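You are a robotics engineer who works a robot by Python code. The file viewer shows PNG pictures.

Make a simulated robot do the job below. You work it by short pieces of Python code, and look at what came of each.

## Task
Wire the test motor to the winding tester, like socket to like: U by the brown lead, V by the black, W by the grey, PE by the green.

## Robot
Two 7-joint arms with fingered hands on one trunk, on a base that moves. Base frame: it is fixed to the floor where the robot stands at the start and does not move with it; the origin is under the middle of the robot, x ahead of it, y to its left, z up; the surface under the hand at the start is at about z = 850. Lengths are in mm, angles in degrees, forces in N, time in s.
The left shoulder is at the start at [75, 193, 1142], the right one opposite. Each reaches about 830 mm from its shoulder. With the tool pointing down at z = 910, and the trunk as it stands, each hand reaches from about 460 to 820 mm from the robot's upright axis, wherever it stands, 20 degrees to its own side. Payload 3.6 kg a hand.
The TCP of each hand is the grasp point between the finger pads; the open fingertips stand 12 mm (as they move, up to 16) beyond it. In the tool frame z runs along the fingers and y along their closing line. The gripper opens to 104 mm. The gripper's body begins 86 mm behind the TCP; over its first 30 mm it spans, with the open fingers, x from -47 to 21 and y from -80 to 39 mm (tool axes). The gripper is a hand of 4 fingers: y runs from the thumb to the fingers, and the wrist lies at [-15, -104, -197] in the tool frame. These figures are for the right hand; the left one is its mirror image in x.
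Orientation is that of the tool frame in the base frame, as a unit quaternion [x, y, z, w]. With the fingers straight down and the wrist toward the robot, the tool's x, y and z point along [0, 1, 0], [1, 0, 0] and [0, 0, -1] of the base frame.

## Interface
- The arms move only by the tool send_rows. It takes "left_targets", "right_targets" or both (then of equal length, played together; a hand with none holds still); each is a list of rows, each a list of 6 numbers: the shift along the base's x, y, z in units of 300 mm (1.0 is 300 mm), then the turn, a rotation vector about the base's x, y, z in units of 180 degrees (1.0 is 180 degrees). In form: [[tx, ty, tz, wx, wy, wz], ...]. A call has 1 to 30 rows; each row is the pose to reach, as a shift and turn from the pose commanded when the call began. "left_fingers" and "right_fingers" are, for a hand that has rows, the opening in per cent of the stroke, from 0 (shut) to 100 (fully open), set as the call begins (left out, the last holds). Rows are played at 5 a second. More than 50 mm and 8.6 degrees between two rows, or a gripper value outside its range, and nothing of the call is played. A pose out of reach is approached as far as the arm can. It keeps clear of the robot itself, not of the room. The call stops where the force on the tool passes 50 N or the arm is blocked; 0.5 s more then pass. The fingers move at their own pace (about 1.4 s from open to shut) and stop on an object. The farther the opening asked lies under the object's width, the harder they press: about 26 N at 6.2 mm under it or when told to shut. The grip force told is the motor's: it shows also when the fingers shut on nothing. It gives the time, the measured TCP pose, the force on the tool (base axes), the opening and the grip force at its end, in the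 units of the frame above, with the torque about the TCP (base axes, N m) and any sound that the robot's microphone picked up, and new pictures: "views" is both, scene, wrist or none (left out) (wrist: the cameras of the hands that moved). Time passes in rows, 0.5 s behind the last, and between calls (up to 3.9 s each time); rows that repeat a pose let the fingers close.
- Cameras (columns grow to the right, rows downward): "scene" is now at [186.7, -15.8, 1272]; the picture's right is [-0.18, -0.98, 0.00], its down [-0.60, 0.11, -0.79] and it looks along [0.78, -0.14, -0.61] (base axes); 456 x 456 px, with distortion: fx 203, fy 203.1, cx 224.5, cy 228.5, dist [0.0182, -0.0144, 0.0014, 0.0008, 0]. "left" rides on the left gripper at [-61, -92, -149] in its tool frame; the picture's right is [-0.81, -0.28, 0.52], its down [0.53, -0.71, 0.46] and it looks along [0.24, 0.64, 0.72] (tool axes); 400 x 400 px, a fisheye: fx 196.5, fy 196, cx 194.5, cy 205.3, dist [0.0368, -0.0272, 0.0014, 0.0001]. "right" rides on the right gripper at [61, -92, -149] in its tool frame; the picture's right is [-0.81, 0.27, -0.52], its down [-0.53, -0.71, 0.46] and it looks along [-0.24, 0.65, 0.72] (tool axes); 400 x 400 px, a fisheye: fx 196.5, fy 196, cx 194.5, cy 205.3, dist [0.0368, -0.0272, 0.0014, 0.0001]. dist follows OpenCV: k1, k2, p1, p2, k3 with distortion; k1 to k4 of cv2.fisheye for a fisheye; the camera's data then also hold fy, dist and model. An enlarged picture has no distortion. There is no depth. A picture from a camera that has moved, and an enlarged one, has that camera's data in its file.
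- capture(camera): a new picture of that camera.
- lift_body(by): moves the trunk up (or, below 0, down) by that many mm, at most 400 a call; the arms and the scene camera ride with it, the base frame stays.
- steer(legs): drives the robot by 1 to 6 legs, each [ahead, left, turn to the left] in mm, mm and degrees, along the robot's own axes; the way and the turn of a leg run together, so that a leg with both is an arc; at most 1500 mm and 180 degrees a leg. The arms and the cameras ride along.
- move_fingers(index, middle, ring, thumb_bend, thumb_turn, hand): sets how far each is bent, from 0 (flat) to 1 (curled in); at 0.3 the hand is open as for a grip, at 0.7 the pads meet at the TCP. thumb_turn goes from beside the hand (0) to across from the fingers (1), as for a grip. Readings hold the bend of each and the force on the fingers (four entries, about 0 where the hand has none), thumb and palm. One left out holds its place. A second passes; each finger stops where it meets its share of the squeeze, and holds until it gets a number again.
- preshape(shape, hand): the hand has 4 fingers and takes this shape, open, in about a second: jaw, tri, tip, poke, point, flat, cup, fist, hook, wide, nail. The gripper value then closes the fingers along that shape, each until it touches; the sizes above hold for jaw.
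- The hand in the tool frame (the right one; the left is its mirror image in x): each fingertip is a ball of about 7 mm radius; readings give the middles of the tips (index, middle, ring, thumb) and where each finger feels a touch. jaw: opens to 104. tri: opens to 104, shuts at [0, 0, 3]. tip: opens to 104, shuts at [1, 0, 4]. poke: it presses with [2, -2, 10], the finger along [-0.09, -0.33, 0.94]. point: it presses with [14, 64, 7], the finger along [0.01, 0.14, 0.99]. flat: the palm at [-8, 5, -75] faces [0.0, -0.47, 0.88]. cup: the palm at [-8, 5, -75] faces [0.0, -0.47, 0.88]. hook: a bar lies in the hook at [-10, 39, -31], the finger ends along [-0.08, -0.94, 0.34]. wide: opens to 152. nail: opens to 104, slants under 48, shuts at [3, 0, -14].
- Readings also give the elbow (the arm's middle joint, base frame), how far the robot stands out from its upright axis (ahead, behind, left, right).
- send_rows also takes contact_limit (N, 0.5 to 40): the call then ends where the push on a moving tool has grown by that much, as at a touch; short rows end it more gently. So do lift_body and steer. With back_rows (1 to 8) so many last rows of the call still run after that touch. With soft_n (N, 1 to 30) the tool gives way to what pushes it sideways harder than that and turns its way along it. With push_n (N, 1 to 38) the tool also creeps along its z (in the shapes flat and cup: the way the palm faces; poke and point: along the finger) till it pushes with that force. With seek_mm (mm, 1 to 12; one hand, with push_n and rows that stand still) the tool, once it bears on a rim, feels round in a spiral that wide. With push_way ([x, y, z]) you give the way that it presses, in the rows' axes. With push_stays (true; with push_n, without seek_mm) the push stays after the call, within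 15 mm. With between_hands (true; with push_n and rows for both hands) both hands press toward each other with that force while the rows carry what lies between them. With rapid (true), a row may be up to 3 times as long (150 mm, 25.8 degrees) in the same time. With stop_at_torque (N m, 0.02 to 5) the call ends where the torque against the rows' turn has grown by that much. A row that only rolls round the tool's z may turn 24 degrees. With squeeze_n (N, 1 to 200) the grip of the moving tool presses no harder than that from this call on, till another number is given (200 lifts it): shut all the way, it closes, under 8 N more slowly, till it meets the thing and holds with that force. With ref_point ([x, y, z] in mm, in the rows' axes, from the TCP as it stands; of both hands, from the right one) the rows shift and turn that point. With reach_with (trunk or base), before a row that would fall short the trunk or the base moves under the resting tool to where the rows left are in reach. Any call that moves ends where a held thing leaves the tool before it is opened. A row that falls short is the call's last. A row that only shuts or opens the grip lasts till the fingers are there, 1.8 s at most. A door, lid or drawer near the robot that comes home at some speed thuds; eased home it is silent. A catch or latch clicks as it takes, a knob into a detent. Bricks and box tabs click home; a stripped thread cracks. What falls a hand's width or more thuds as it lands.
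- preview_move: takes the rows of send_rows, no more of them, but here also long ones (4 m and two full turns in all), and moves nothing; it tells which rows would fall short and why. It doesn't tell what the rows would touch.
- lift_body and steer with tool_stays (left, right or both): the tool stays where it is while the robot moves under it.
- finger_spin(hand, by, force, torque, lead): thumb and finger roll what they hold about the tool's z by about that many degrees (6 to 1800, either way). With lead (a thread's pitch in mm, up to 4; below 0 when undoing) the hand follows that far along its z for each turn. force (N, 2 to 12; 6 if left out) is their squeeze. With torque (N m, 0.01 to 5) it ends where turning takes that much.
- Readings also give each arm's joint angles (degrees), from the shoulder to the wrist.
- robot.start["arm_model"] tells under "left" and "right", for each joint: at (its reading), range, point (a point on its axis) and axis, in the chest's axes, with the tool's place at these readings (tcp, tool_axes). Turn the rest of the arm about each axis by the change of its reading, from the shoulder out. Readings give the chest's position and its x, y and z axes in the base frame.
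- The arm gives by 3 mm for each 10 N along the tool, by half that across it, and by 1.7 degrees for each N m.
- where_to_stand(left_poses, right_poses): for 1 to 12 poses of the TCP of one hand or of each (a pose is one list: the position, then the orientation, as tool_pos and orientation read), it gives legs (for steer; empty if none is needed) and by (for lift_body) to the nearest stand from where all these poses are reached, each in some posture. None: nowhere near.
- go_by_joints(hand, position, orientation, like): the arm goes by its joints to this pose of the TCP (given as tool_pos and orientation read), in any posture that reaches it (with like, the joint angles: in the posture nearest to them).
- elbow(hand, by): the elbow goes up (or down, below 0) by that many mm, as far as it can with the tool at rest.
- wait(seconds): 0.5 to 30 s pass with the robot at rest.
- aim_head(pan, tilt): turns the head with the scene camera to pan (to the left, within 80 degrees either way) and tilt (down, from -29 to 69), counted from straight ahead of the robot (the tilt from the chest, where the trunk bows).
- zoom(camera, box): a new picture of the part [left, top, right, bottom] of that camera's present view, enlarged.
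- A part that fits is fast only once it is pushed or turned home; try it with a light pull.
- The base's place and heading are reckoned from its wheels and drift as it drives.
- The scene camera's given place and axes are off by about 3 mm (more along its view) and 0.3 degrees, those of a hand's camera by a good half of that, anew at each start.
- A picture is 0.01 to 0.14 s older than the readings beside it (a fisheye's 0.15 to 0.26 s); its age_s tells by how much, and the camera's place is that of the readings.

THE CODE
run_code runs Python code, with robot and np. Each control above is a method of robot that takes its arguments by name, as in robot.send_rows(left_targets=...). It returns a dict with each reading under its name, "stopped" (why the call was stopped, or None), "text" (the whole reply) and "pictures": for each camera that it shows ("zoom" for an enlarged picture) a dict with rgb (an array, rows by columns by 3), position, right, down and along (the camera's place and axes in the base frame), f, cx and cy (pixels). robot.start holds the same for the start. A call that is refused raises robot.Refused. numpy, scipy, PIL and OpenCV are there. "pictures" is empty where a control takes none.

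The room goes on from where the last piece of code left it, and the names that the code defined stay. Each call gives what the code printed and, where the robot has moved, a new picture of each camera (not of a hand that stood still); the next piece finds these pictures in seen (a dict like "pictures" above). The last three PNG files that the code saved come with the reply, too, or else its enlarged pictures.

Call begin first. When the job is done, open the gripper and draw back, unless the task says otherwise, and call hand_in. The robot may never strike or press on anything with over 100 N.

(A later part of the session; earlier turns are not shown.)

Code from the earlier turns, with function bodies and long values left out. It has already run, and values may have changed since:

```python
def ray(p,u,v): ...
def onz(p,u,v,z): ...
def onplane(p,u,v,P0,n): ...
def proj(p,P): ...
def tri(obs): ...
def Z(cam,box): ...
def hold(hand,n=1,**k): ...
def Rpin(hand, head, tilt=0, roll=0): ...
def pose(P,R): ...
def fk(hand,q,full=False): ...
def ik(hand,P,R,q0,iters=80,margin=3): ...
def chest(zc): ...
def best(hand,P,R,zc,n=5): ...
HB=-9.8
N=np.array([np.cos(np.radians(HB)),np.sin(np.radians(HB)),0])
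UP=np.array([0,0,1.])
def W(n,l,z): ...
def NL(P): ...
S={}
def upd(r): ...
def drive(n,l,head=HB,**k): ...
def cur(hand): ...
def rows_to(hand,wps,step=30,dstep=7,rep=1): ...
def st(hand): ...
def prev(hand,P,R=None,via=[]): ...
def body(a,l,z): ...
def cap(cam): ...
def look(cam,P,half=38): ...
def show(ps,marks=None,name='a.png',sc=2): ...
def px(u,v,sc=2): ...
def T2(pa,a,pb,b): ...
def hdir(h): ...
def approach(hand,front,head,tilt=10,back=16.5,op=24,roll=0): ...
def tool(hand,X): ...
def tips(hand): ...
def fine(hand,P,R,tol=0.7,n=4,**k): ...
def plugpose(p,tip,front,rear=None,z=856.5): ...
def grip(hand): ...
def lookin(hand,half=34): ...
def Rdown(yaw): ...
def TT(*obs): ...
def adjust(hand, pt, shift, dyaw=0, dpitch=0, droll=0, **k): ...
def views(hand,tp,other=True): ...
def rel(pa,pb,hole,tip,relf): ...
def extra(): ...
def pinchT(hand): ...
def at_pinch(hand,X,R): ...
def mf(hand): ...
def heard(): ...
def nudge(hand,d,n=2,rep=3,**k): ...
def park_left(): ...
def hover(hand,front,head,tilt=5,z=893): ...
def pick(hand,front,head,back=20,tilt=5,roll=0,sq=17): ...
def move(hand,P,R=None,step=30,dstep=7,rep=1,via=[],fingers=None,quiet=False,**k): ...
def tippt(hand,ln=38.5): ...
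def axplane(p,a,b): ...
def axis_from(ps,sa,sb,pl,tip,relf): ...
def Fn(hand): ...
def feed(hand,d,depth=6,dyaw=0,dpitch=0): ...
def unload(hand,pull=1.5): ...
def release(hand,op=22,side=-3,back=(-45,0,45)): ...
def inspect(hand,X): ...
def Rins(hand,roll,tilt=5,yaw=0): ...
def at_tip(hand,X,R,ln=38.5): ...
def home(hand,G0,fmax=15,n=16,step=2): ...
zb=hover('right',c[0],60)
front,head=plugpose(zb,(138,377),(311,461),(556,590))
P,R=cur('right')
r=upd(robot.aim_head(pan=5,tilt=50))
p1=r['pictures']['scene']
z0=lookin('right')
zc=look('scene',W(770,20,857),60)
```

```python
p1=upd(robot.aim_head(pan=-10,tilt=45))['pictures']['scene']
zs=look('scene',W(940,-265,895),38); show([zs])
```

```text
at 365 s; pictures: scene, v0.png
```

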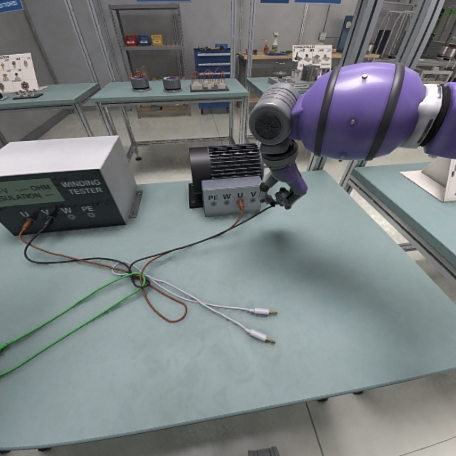

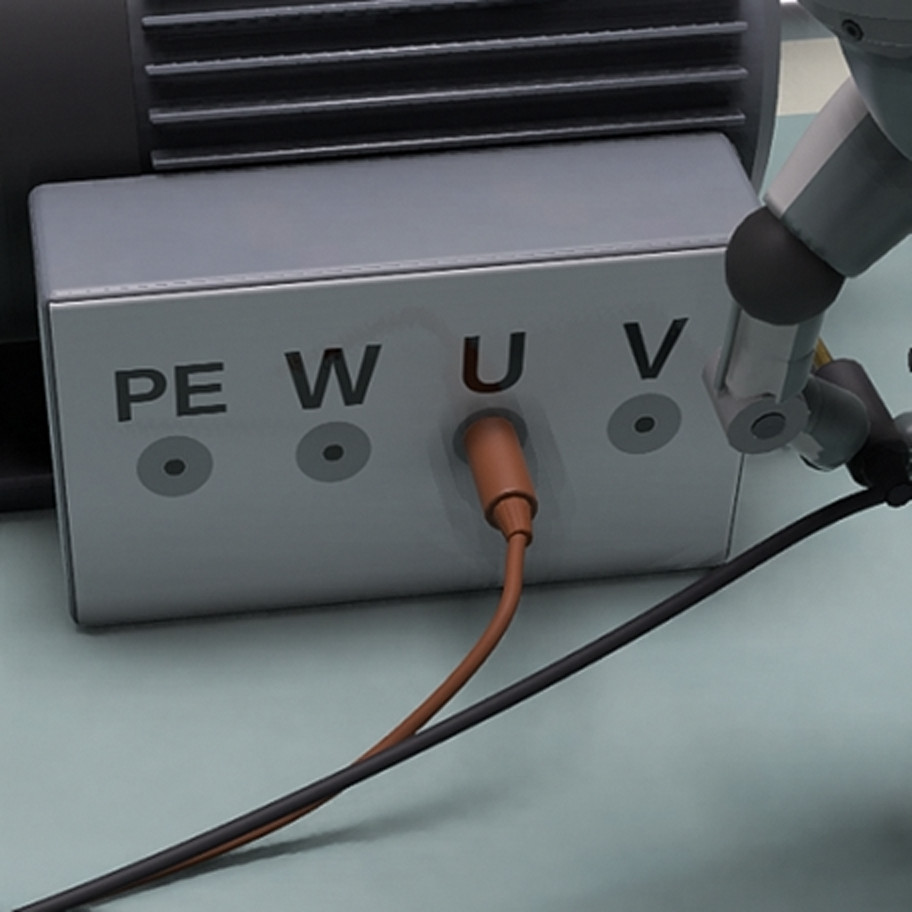

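```python
hs=[onz(zs,*px(*uv),899.3) for uv in [(175,467),(333,452),(645,424)]]; print([NL(h) for h in hs])
Hv=hs[2]; Hv[2]=898
R=Rins('right',17,yaw=-1.5); G=at_tip('right',Hv+W(-20,4,4),R)
move('right',G,R,via=[(G+W(-12,-4,25),R)],step=6,contact_limit=3)
hl=NL(Hv)[1]
move('left',W(845,hl+265,950),Rdown(HB-60),via=[(W(790,hl+400,1060),Rdown(HB-40))],dstep=6)
tp=Hv-N*10
zs,zw,zl=views('right',tp)
```

```text
[array([ 941.2, -193.9,  899.3]), array([ 940.7, -232.8,  899.3]), array([ 939.1, -311.1,  899.3])]
right nlz [ 878.2 -301.5  887.8] head -12.6 tilt 4.9 F [-0.4 -0.5  0.2] w 5.2 g 17.0 q [ 124   32 -104   84 -100   92  -33] stop: None
left nlz [843.6 -47.8 951. ] head -159.7 tilt -0.2 F [1.2 0.7 0.1] w 9.4 g 0.0 q [ 85  31 -38  98  70 -86 -14] stop: None
at 371 s; pictures: scene, right, left, v0.png, v1.png, v2.png
```

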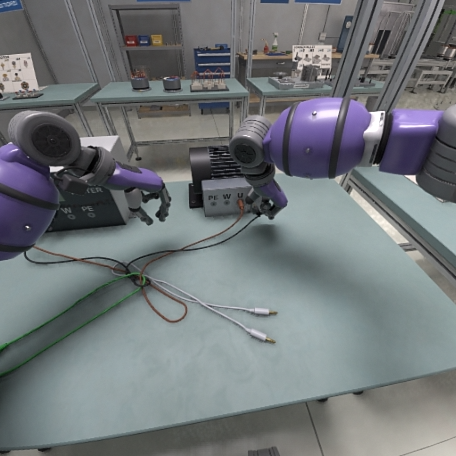

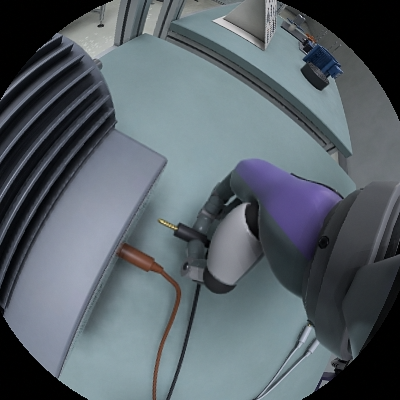

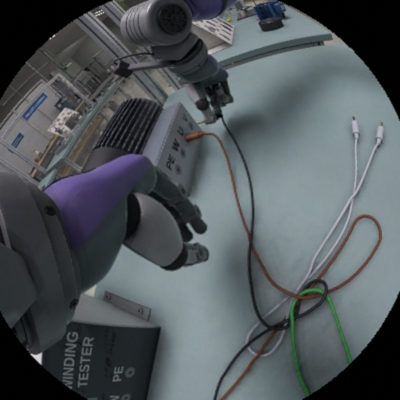

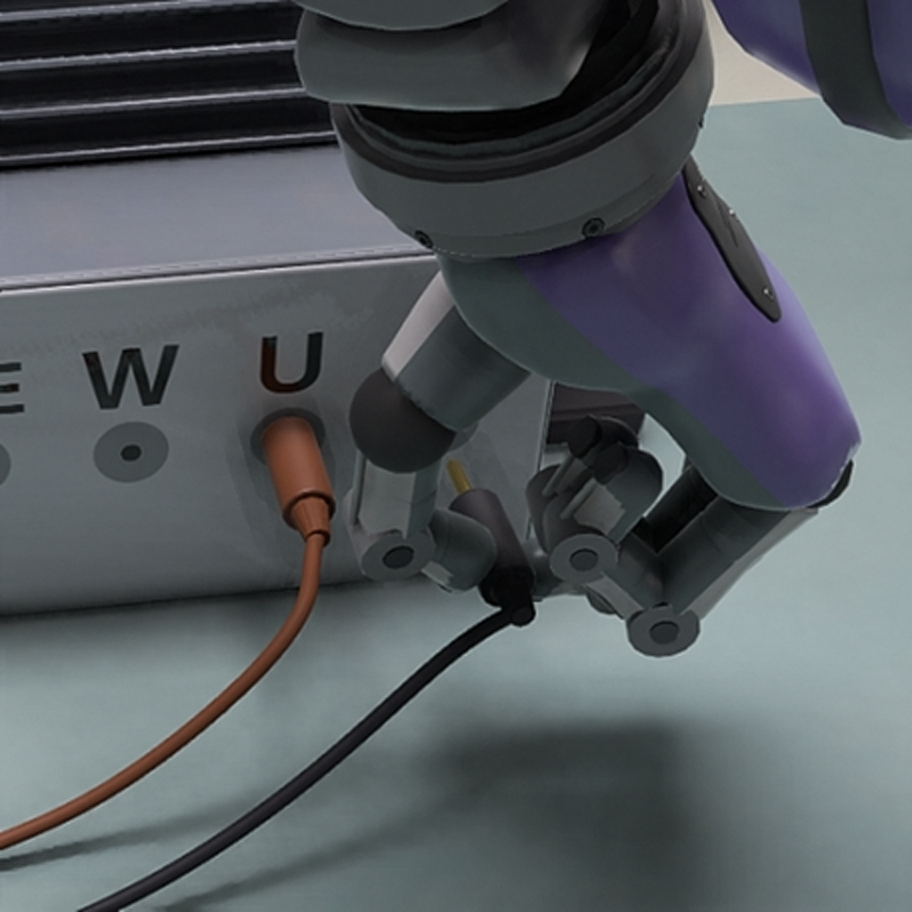

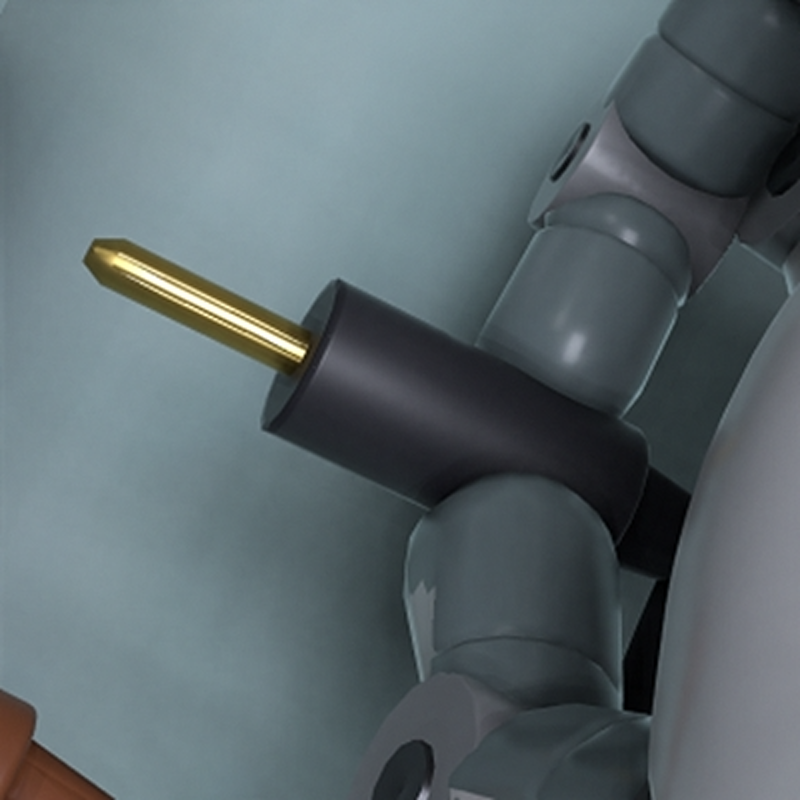

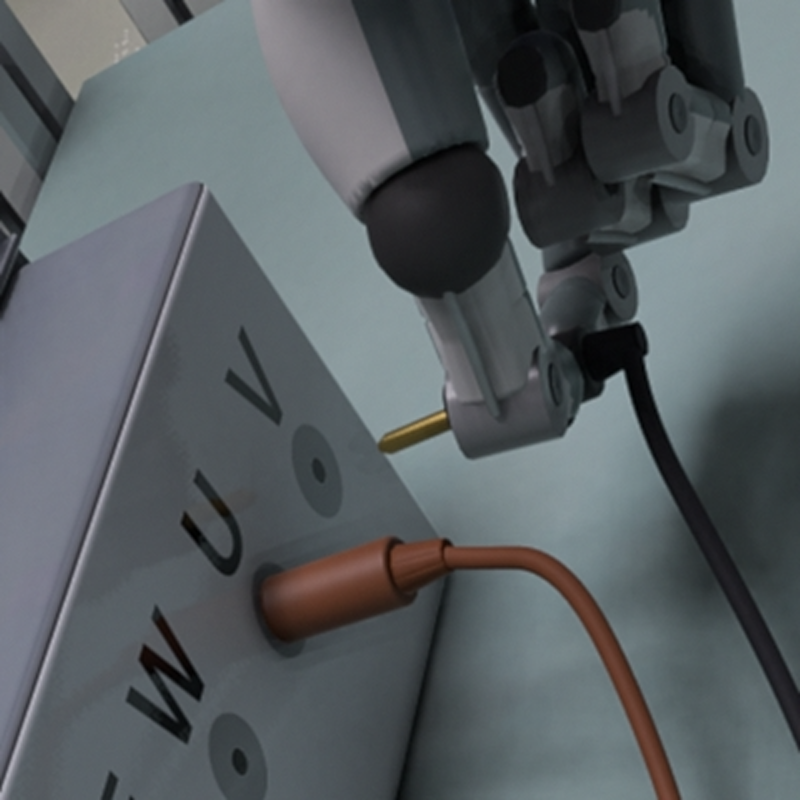

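```python
d,yaw,pit=rel(zs,zl,[(443,424),(319,470)],[(452,461),(379,446)],[(522,614),(642,339)])
def closer(hand,d,yaw,pit,gap=5.5,ty=-1):
    G,R=adjust(hand,tippt(hand),(d[0]-gap,d[1],d[2]),dyaw=-(yaw-ty)*0.7,dpitch=-pit*0.6)
    fine(hand,G,R,step=4,dstep=2,contact_limit=3,n=3); grip(hand)
closer('right',d,yaw,pit)
zs,zw,zl=views('right',tp)
```

```text
hole [ 938.4 -311.1  898.3] hole-tip [15.8 -2.1 -1.1] yaw 1.0 pitch 0.5 len 56.5 [1.3, 1.3] [1.1, 1.1] [1.1, 1.1]
right nlz [ 888.4 -303.9  886.7] head -14.1 tilt 4.5 F [-0.2 -0.5 -0.6] w 5.2 g 16.3 q [ 123   30 -104   80 -100   92  -34] stop: None
w 5.2 g 16.3 [4.2, 7.6, -14.7] [2.9, -13.3, -14.1] [16.2, 0.0, 0.1, 0.0, 15.5, 0.1] None
at 374 s; pictures: scene, right, v0.png, v1.png, v2.png
```

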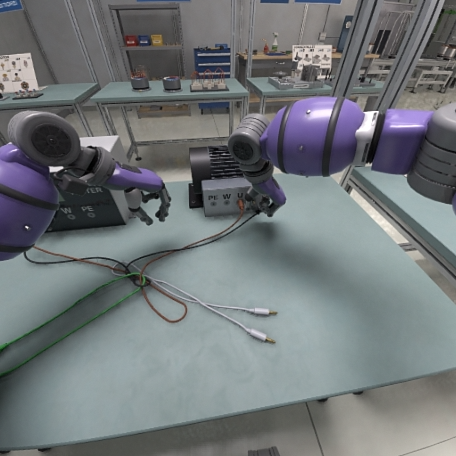

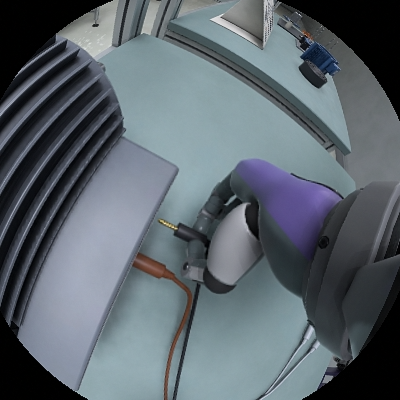

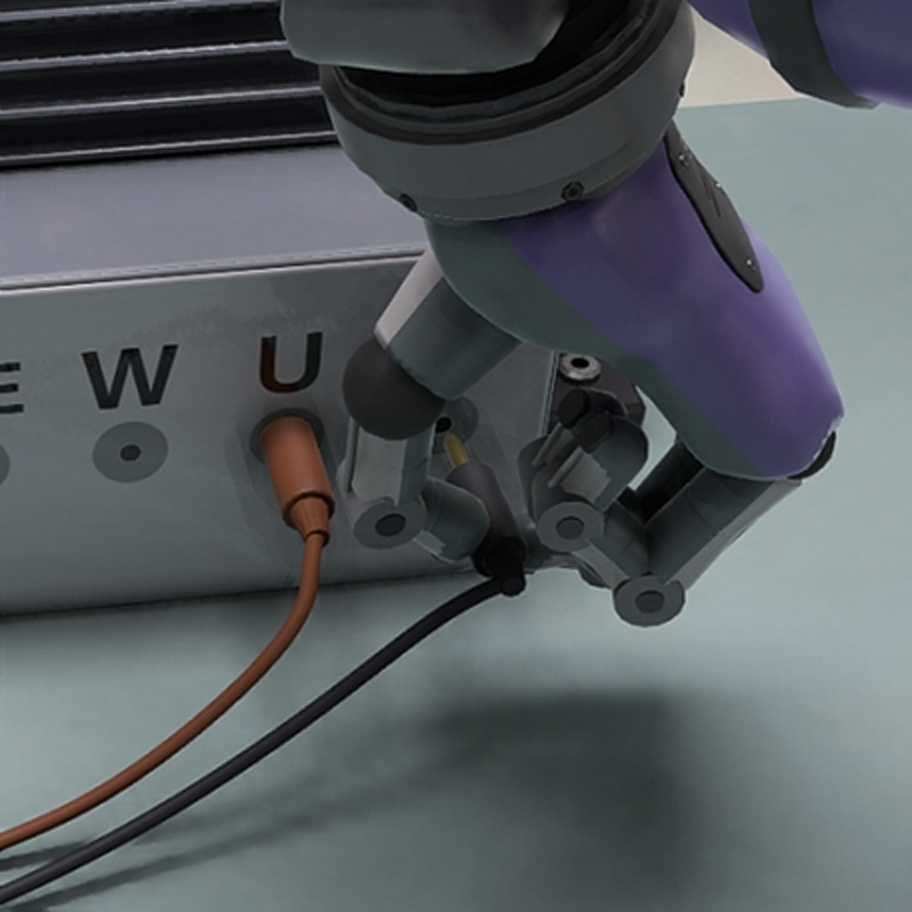

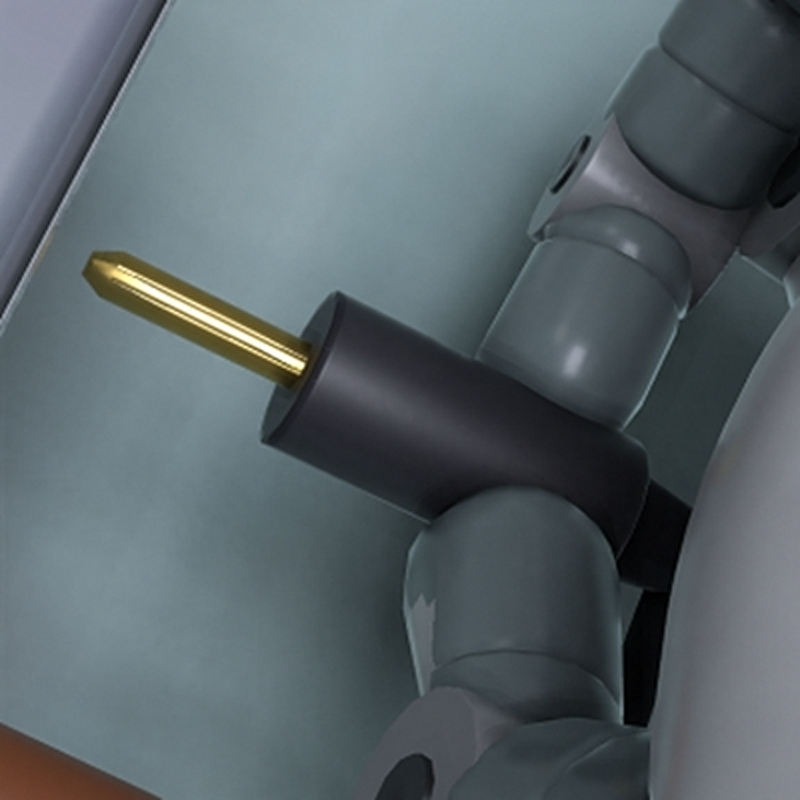

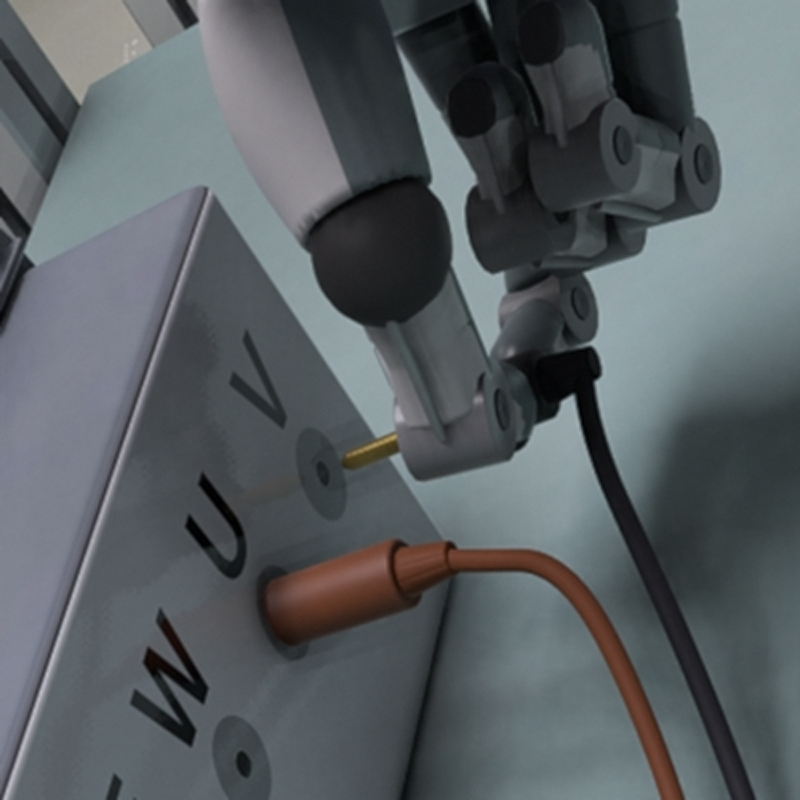

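```python
d,yaw,pit=rel(zs,zl,[(442,424),(323,473)],[(451,434),(342,463)],[(513,584),(595,363)])
G0=feed('right',d)
zs,zw,zl=views('right',tp)
```

```text
hole [ 938.3 -310.9  897.9] hole-tip [4.2 1.2 0.2] yaw -0.9 pitch -0.1 len 57.1 [1.6, 1.6] [1.7, 1.7] [1.6, 1.6]
right nlz [ 890.2 -300.6  887.4] head -14.1 tilt 4.5 F [0.1 0.1 0.8] w 5.2 g 16.7 q [ 123   30 -104   79 -100   92  -35] stop: None
right nlz [ 898.6 -304.1  886.6] head -14.1 tilt 4.5 F [-0.   0.7 -0.1] w 5.2 g 16.9 q [ 123   29 -104   76 -100   92  -36] stop: None
w 5.2 g 16.9 [3.9, 7.3, -12.8] [2.2, -13.7, -15.5] [16.3, 0.1, 0.0, 0.1, 16.3, 0.0] None
tip depth about 5.955373068261601
at 378 s; pictures: scene, right, v0.png, v1.png, v2.png
```

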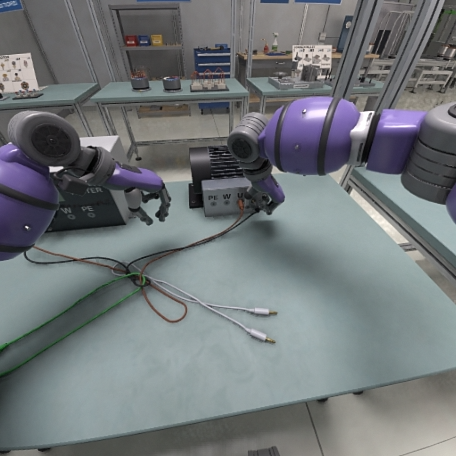

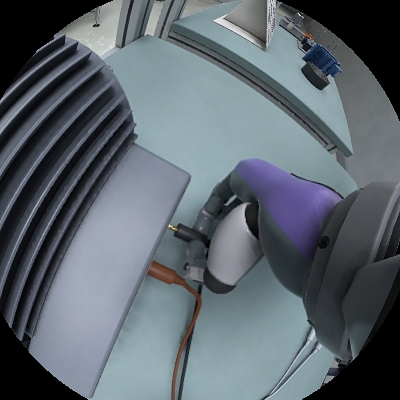

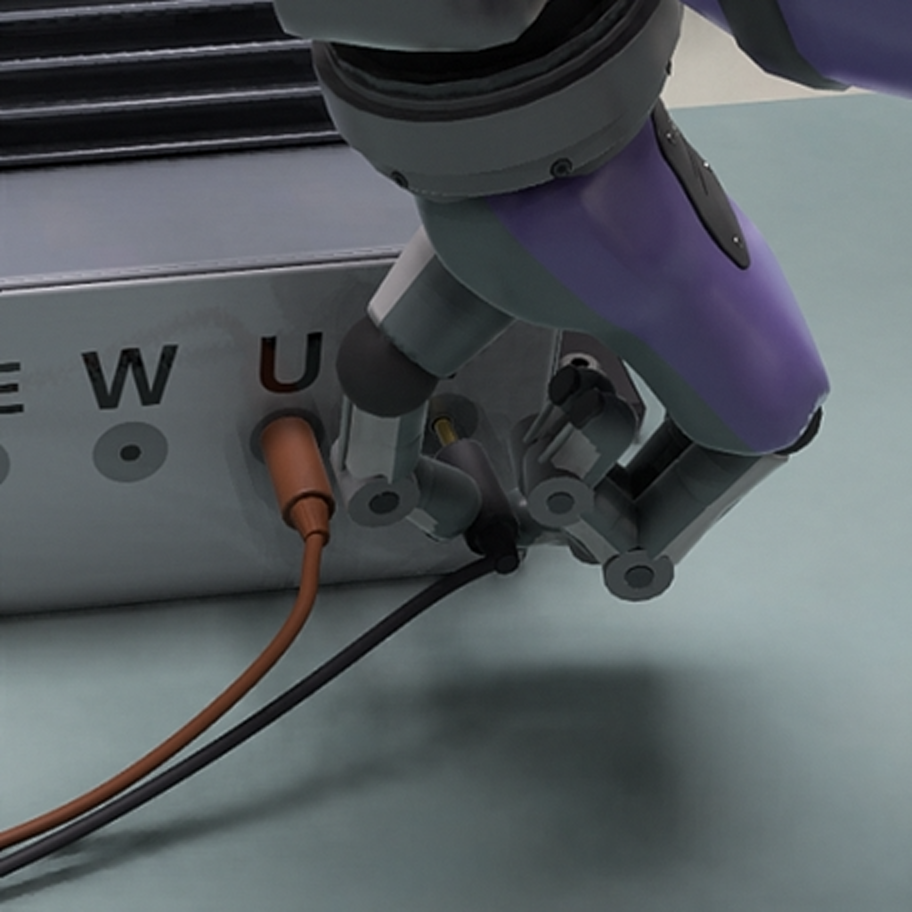

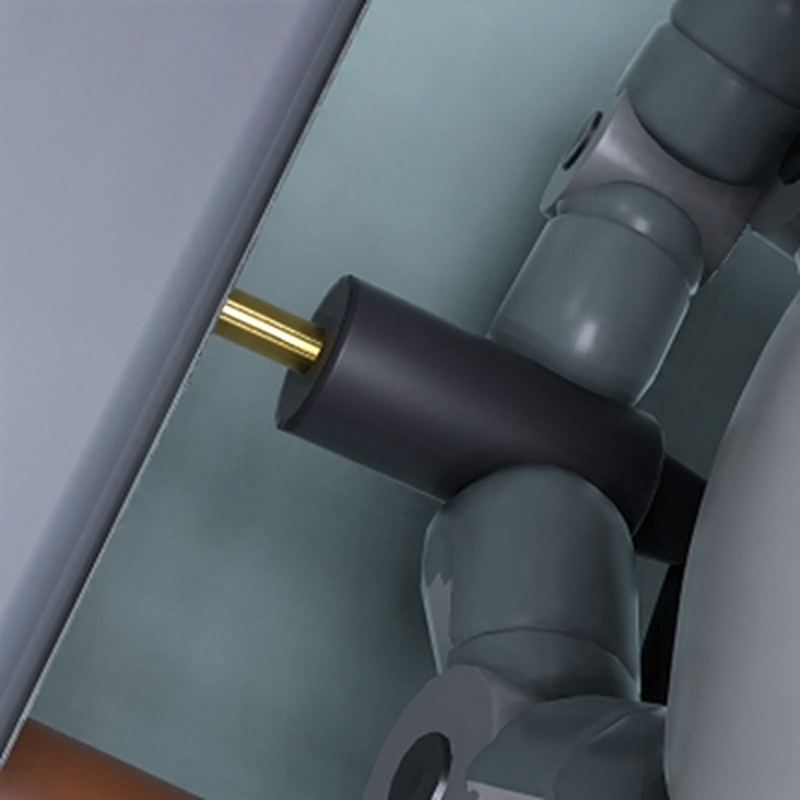

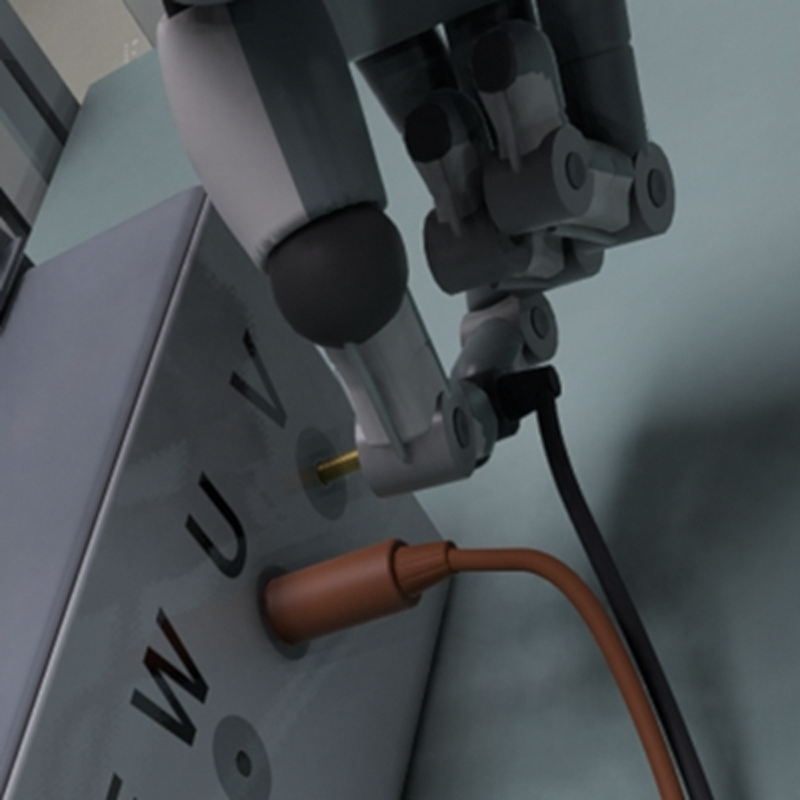

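```python
nudge('right',(0.5,0.8,0))
ok=home('right',G0)
if ok:
    unload('right'); release('right',op=19,back=(-50,0,45))
    zs,zw,zl=inspect('right',W(920,-311,898))
else: zs,zw,zl=views('right',tp)
```

```text
tcp [ 897.7 -303.2  887. ] F [-0.5  0.4  1. ] w 5.5 ff [16.5, 0.0, 0.0, 0.0, 16.0, 0.0] [] 
tcp [ 899.9 -304.1  885.5] F [-2.8  1.3  0.2] w 5.5 ff [16.5, 0.0, 0.0, 0.0, 15.9, 0.1] [] 
tcp [ 900.1 -303.9  886.3] F [-4.1  0.1  0.7] w 5.5 ff [16.7, 0.1, 0.0, 0.0, 15.7, 0.1] [] 
tcp [ 904.1 -303.5  887.6] F [-1.3 -0.1 -0.2] w 5.5 ff [16.5, 0.1, 0.0, 0.1, 15.8, 0.0] [] 
tcp [ 904.3 -303.1  887.3] F [-5.  -0.2  0.1] w 5.5 ff [16.4, 0.0, 0.0, 0.0, 16.3, 0.0] [] 
tcp [ 907.6 -303.4  887.4] F [-6.5  0.9  0.1] w 5.5 ff [16.6, 0.1, 0.0, 0.0, 15.8, 0.1] [] 
tcp [ 909.1 -303.1  885.8] F [-9.6  0.3  0.9] w 5.6 ff [16.4, 0.1, 0.0, 0.0, 16.2, 0.0] [] 
tcp [ 909.8 -302.7  886.9] F [-11.5   1.2   0.2] w 5.6 ff [16.0, 0.0, 0.1, 0.0, 16.0, 0.0] [] 
tcp [ 909.  -303.2  886.5] F [-11.9   0.8   0.2] w 5.5 ff [15.9, 0.1, 0.0, 0.1, 15.2, 0.2] [] 
tcp [ 911.8 -302.6  887.7] F [-9.3 -0.4  0.5] w 5.6 ff [16.0, 0.0, 0.1, 0.1, 15.2, 0.0] ['heard: snap'] 
tcp [ 912.3 -302.5  887.6] F [-10.8  -1.    0.2] w 5.6 ff [16.1, 0.0, 0.1, 0.0, 15.0, 0.0] [] 
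tcp [ 914.  -302.4  885.6] F [-14.4  -0.2   2. ] w 5.8 ff [16.7, 0.1, 0.0, 0.0, 16.3, 0.0] [] 
depth about 21.399404993921728 snap True
tcp [ 912.8 -302.8  887.3] F [-5.8  0.5 -0.8] w 5.8 ff [16.6, 0.0, 0.0, 0.1, 15.9, 0.0] [] 
tcp [ 912.2 -302.7  887.2] F [-2.4  0.4  1.5] w 5.8 ff [16.2, 0.1, 0.1, 0.0, 16.3, 0.1] [] 
tcp [ 911.8 -303.7  886. ] F [-1.1  0.3  2. ] w 6.0 ff [16.2, 0.0, 0.1, 0.0, 16.8, 0.1] [] 
tcp [ 911.5 -303.7  886.2] F [3.4 0.8 1.4] w 5.6 ff [16.6, 0.0, 0.1, 0.0, 16.3, 0.1] [] 
w 20.5 g 0.1 [2.7, 17.4, -13.8] [3.5, -18.6, -14.7] [0.1, 0.1, 0.0, 0.2, 0.1, 0.0] None
right nlz [ 861.5 -303.3  931.8] head -14.3 tilt 4.7 F [ 0.1  0.2 -0.4] w 20.5 g 0.2 q [ 128   34 -103   89  -97   98  -30] stop: None
at 398 s; pictures: scene, right, v0.png, v1.png, v2.png
```

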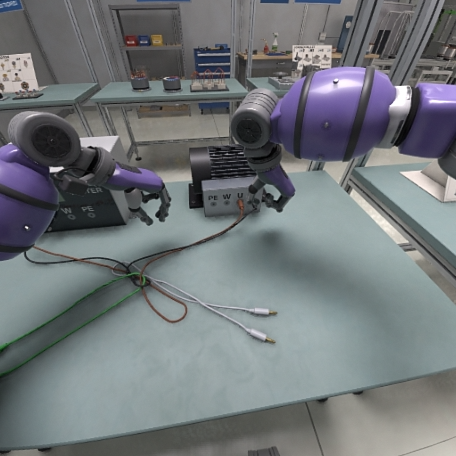

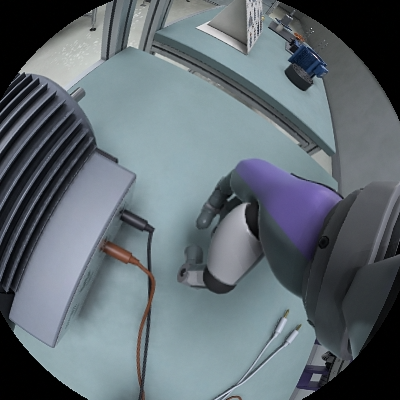

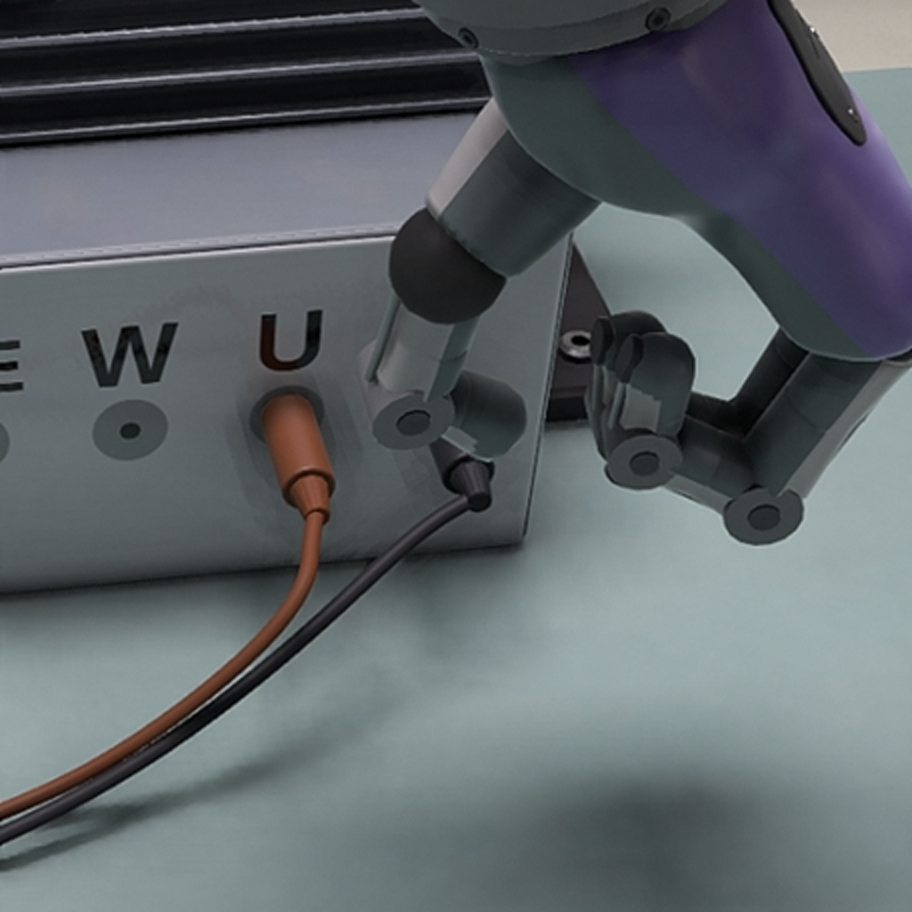

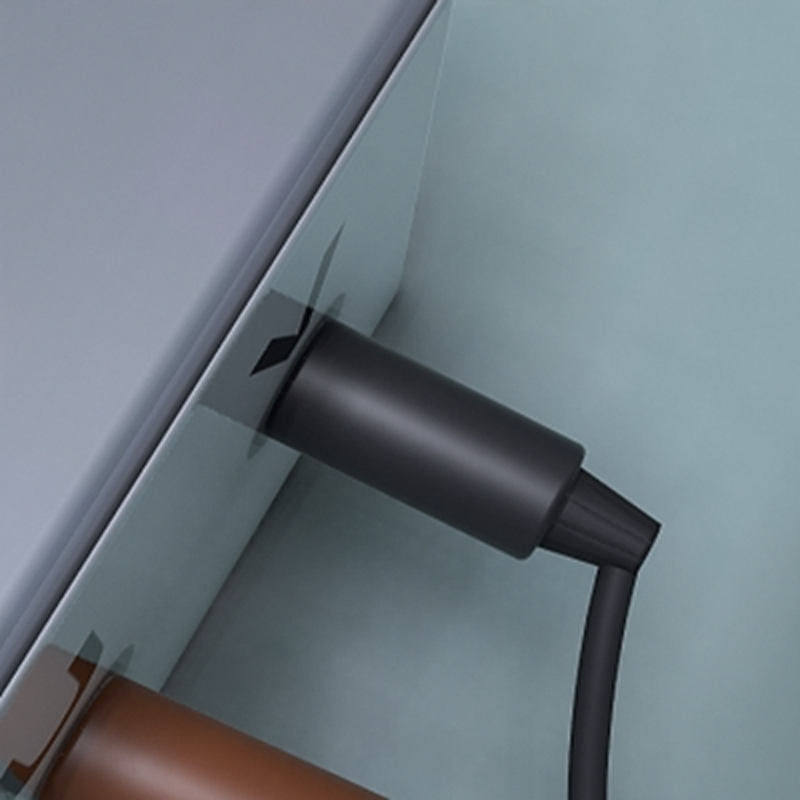

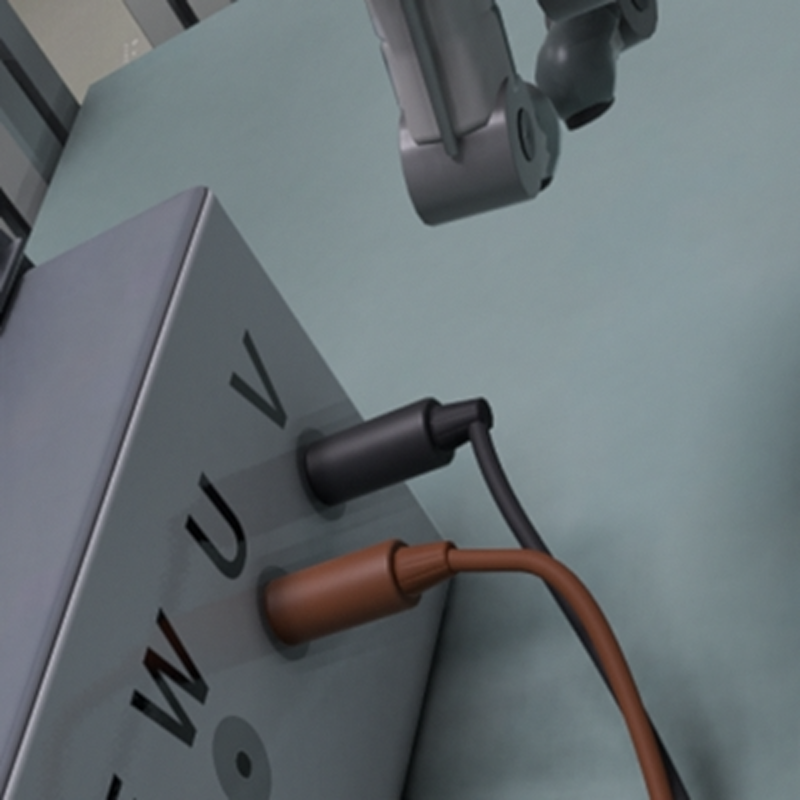

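```python
def park_right(): move('right',body(480,-380,1090),Rdown(S['robot x, y, heading'][2]),via=[(cur('right')[0]+UP*70-N*40,None)],dstep=6)
park_right()
move('left',body(500,200,1020),Rdown(HB-10),via=[(cur('left')[0]+UP*70-N*30,None)],dstep=6)
upd(robot.preshape(shape='nail',hand='left')); upd(hold('left',4,left_fingers=22)); print(S['left_fingertips'])
r=drive(120,-150); r=drive(120,-310)
r=upd(robot.aim_head(pan=0,tilt=45)); p1=r['pictures']['scene']; za=look('scene',W(640,-190,857),50); show([p1,za])
```

```text
right nlz [ 777.2 -508.  1090.4] head 81.2 tilt -0.2 F [-0.3  0.6 -0.3] w 20.5 g 0.0 q [ 149   83  -95  110  -95   79 -153] stop: None
left nlz [ 791.2   71.  1018.7] head -110.0 tilt 0.6 F [0.5 0.2 0. ] w 9.4 g 0.1 q [  83   49  -28  123   58 -101   37] stop: None
[[-2.9, 17.7, -13.5], [8.7, -4.3, -47.0], [24.5, -7.5, -55.1], [-1.3, -19.3, -15.2]]
drive -> [ 119.9 -149.5] -9.3 None
drive -> [ 119.2 -306.1] -9.0 None
at 414 s; pictures: scene, right, left, v0.png, v1.png
```

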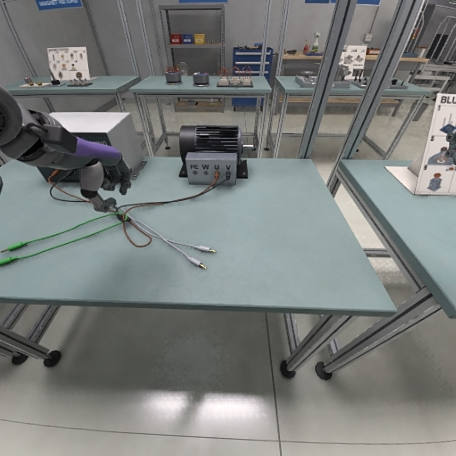

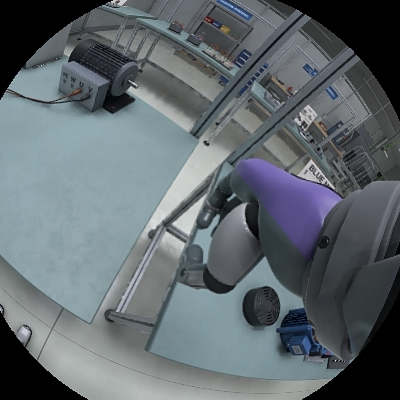

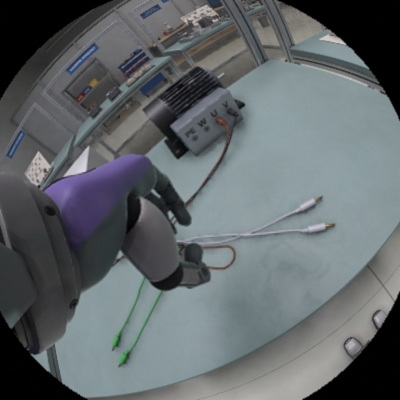

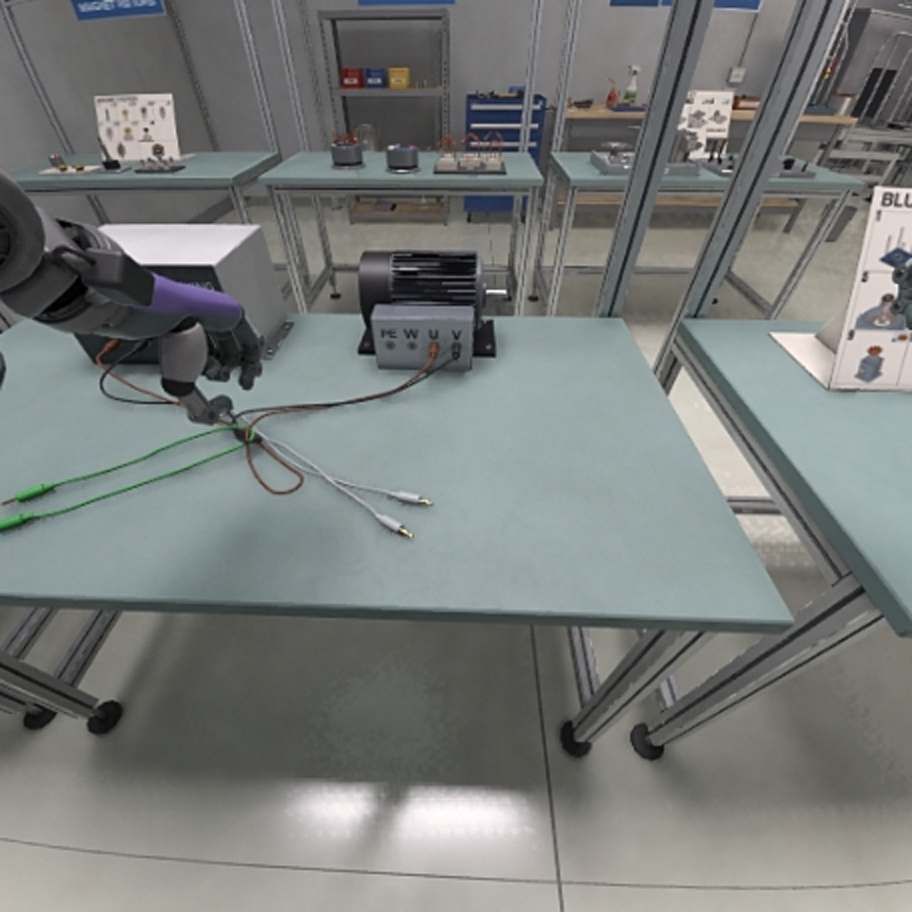

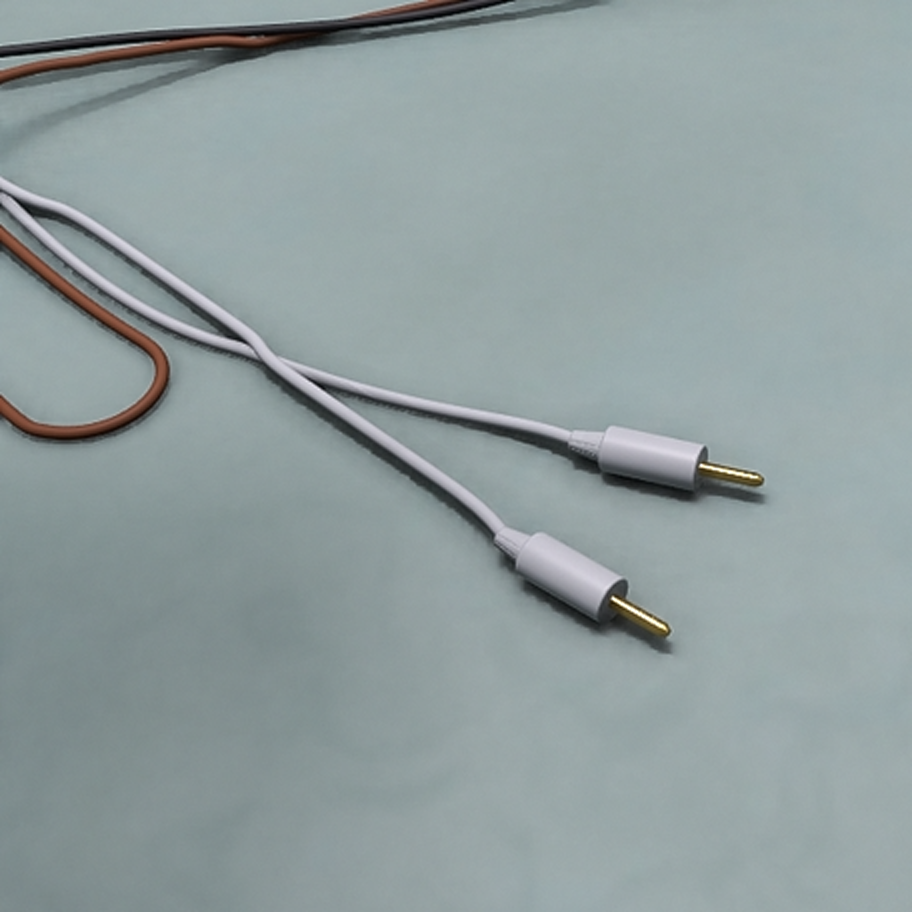

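```python
fN,hN=plugpose(za,(672,634),(612,601),(531,554)); fF,hF=plugpose(za,(764,481),(699,469),(604,450))
zb=hover('left',fN,hN,tilt=0); show([zb])
```

```text
front [ 590.6 -238.8  856.5] head -131.9 pin 19.5 barrel 27.8
front [ 635.6 -259.   856.5] head -112.8 pin 19.0 barrel 28.3
left nlz [ 603.  -218.1  893.3] head -131.9 tilt -0.2 F [ 0.1 -0.5  0.2] w 22.6 g 0.1 q [ 71  38 -43 124  45 -85  27] stop: None
at 416 s; pictures: scene, left, v0.png
```

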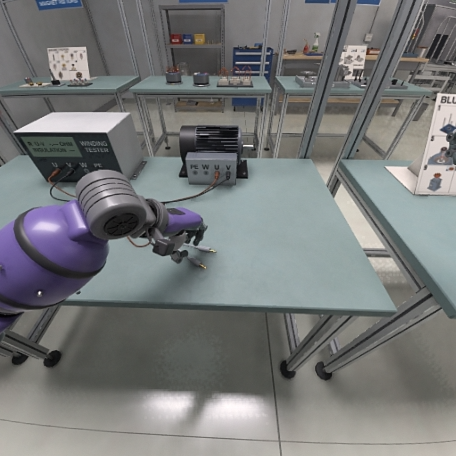

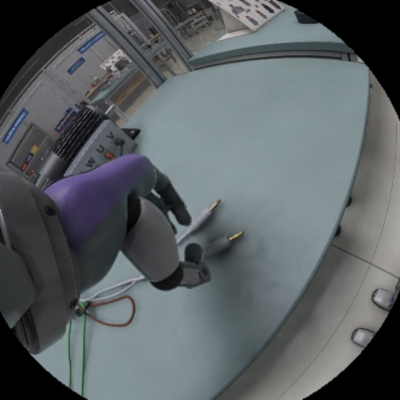

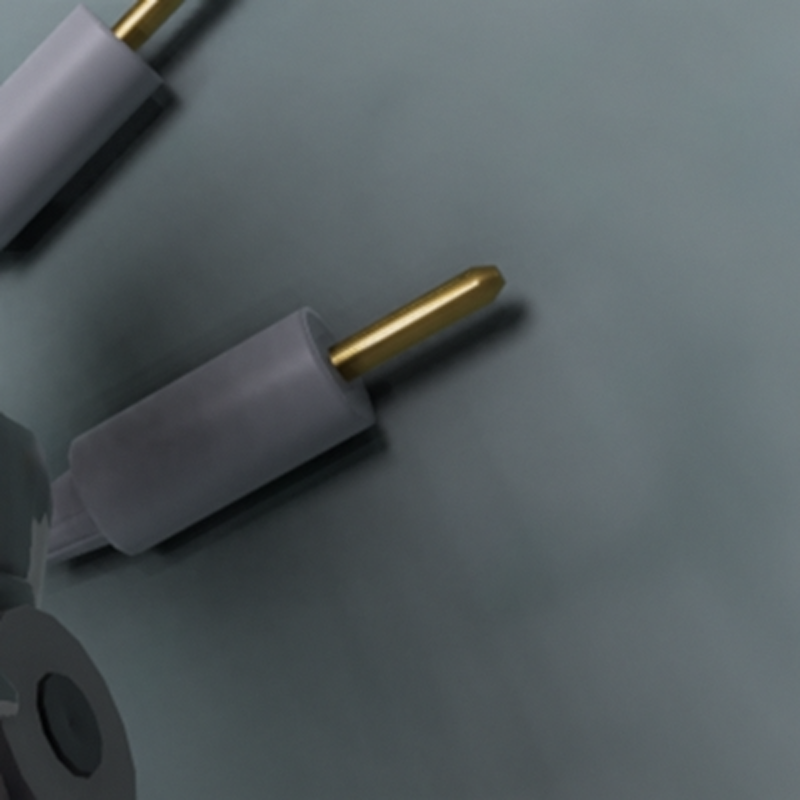

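```python
front,head=plugpose(zb,(504,277),(340,365),(100,495))
pick('left',front,head,back=18,tilt=0,sq=14)
```

```text
front [ 594.8 -238.   856.5] head -133.4 pin 18.1 barrel 28.1
left nlz [ 607.3 -222.5  851.9] head -133.3 tilt 0.0 F [ 0.1  0.5 -0.1] w 22.6 g 0.2 q [ 67  38 -45 120  42 -79  23] stop: stopped in row 5 (left hand): the force on the tool changed by as much as was asked; the commanded pose now lies on the row's line, as far along as the tool got
left nlz [ 607.3 -222.5  851.9] head -133.3 tilt 0.0 F [ 0.1  0.5 -0.1] w 22.6 g 0.2 q [ 67  38 -45 120  42 -79  23] stop: stopped in row 5 (left hand): the force on the tool changed by as much as was asked; the commanded pose now lies on the row's line, as far along as the tool got
down [array([ 622.1, -234.6,  866. ]), array([ 590.3, -212.9,  866.9])] [3.3, 0.0, 0.0, 0.0, 0.0, 0.1]
w 7.1 g 4.6 [-4.3, 9.0, -12.8] [-3.6, -14.0, -14.6] [5.9, 0.1, 0.0, 0.0, 6.0, 0.0] None
w 6.5 g 5.5 [-4.3, 9.0, -12.8] [-3.6, -14.0, -14.6] [4.4, 0.1, 0.1, 0.0, 4.5, 0.0] None
w 5.2 g 13.9 [-3.9, 8.7, -13.3] [-3.6, -14.1, -13.8] [12.2, 0.0, 0.0, 0.1, 12.4, 0.0] None
at 426 s; pictures: scene, left, v0.png, v1.png
```

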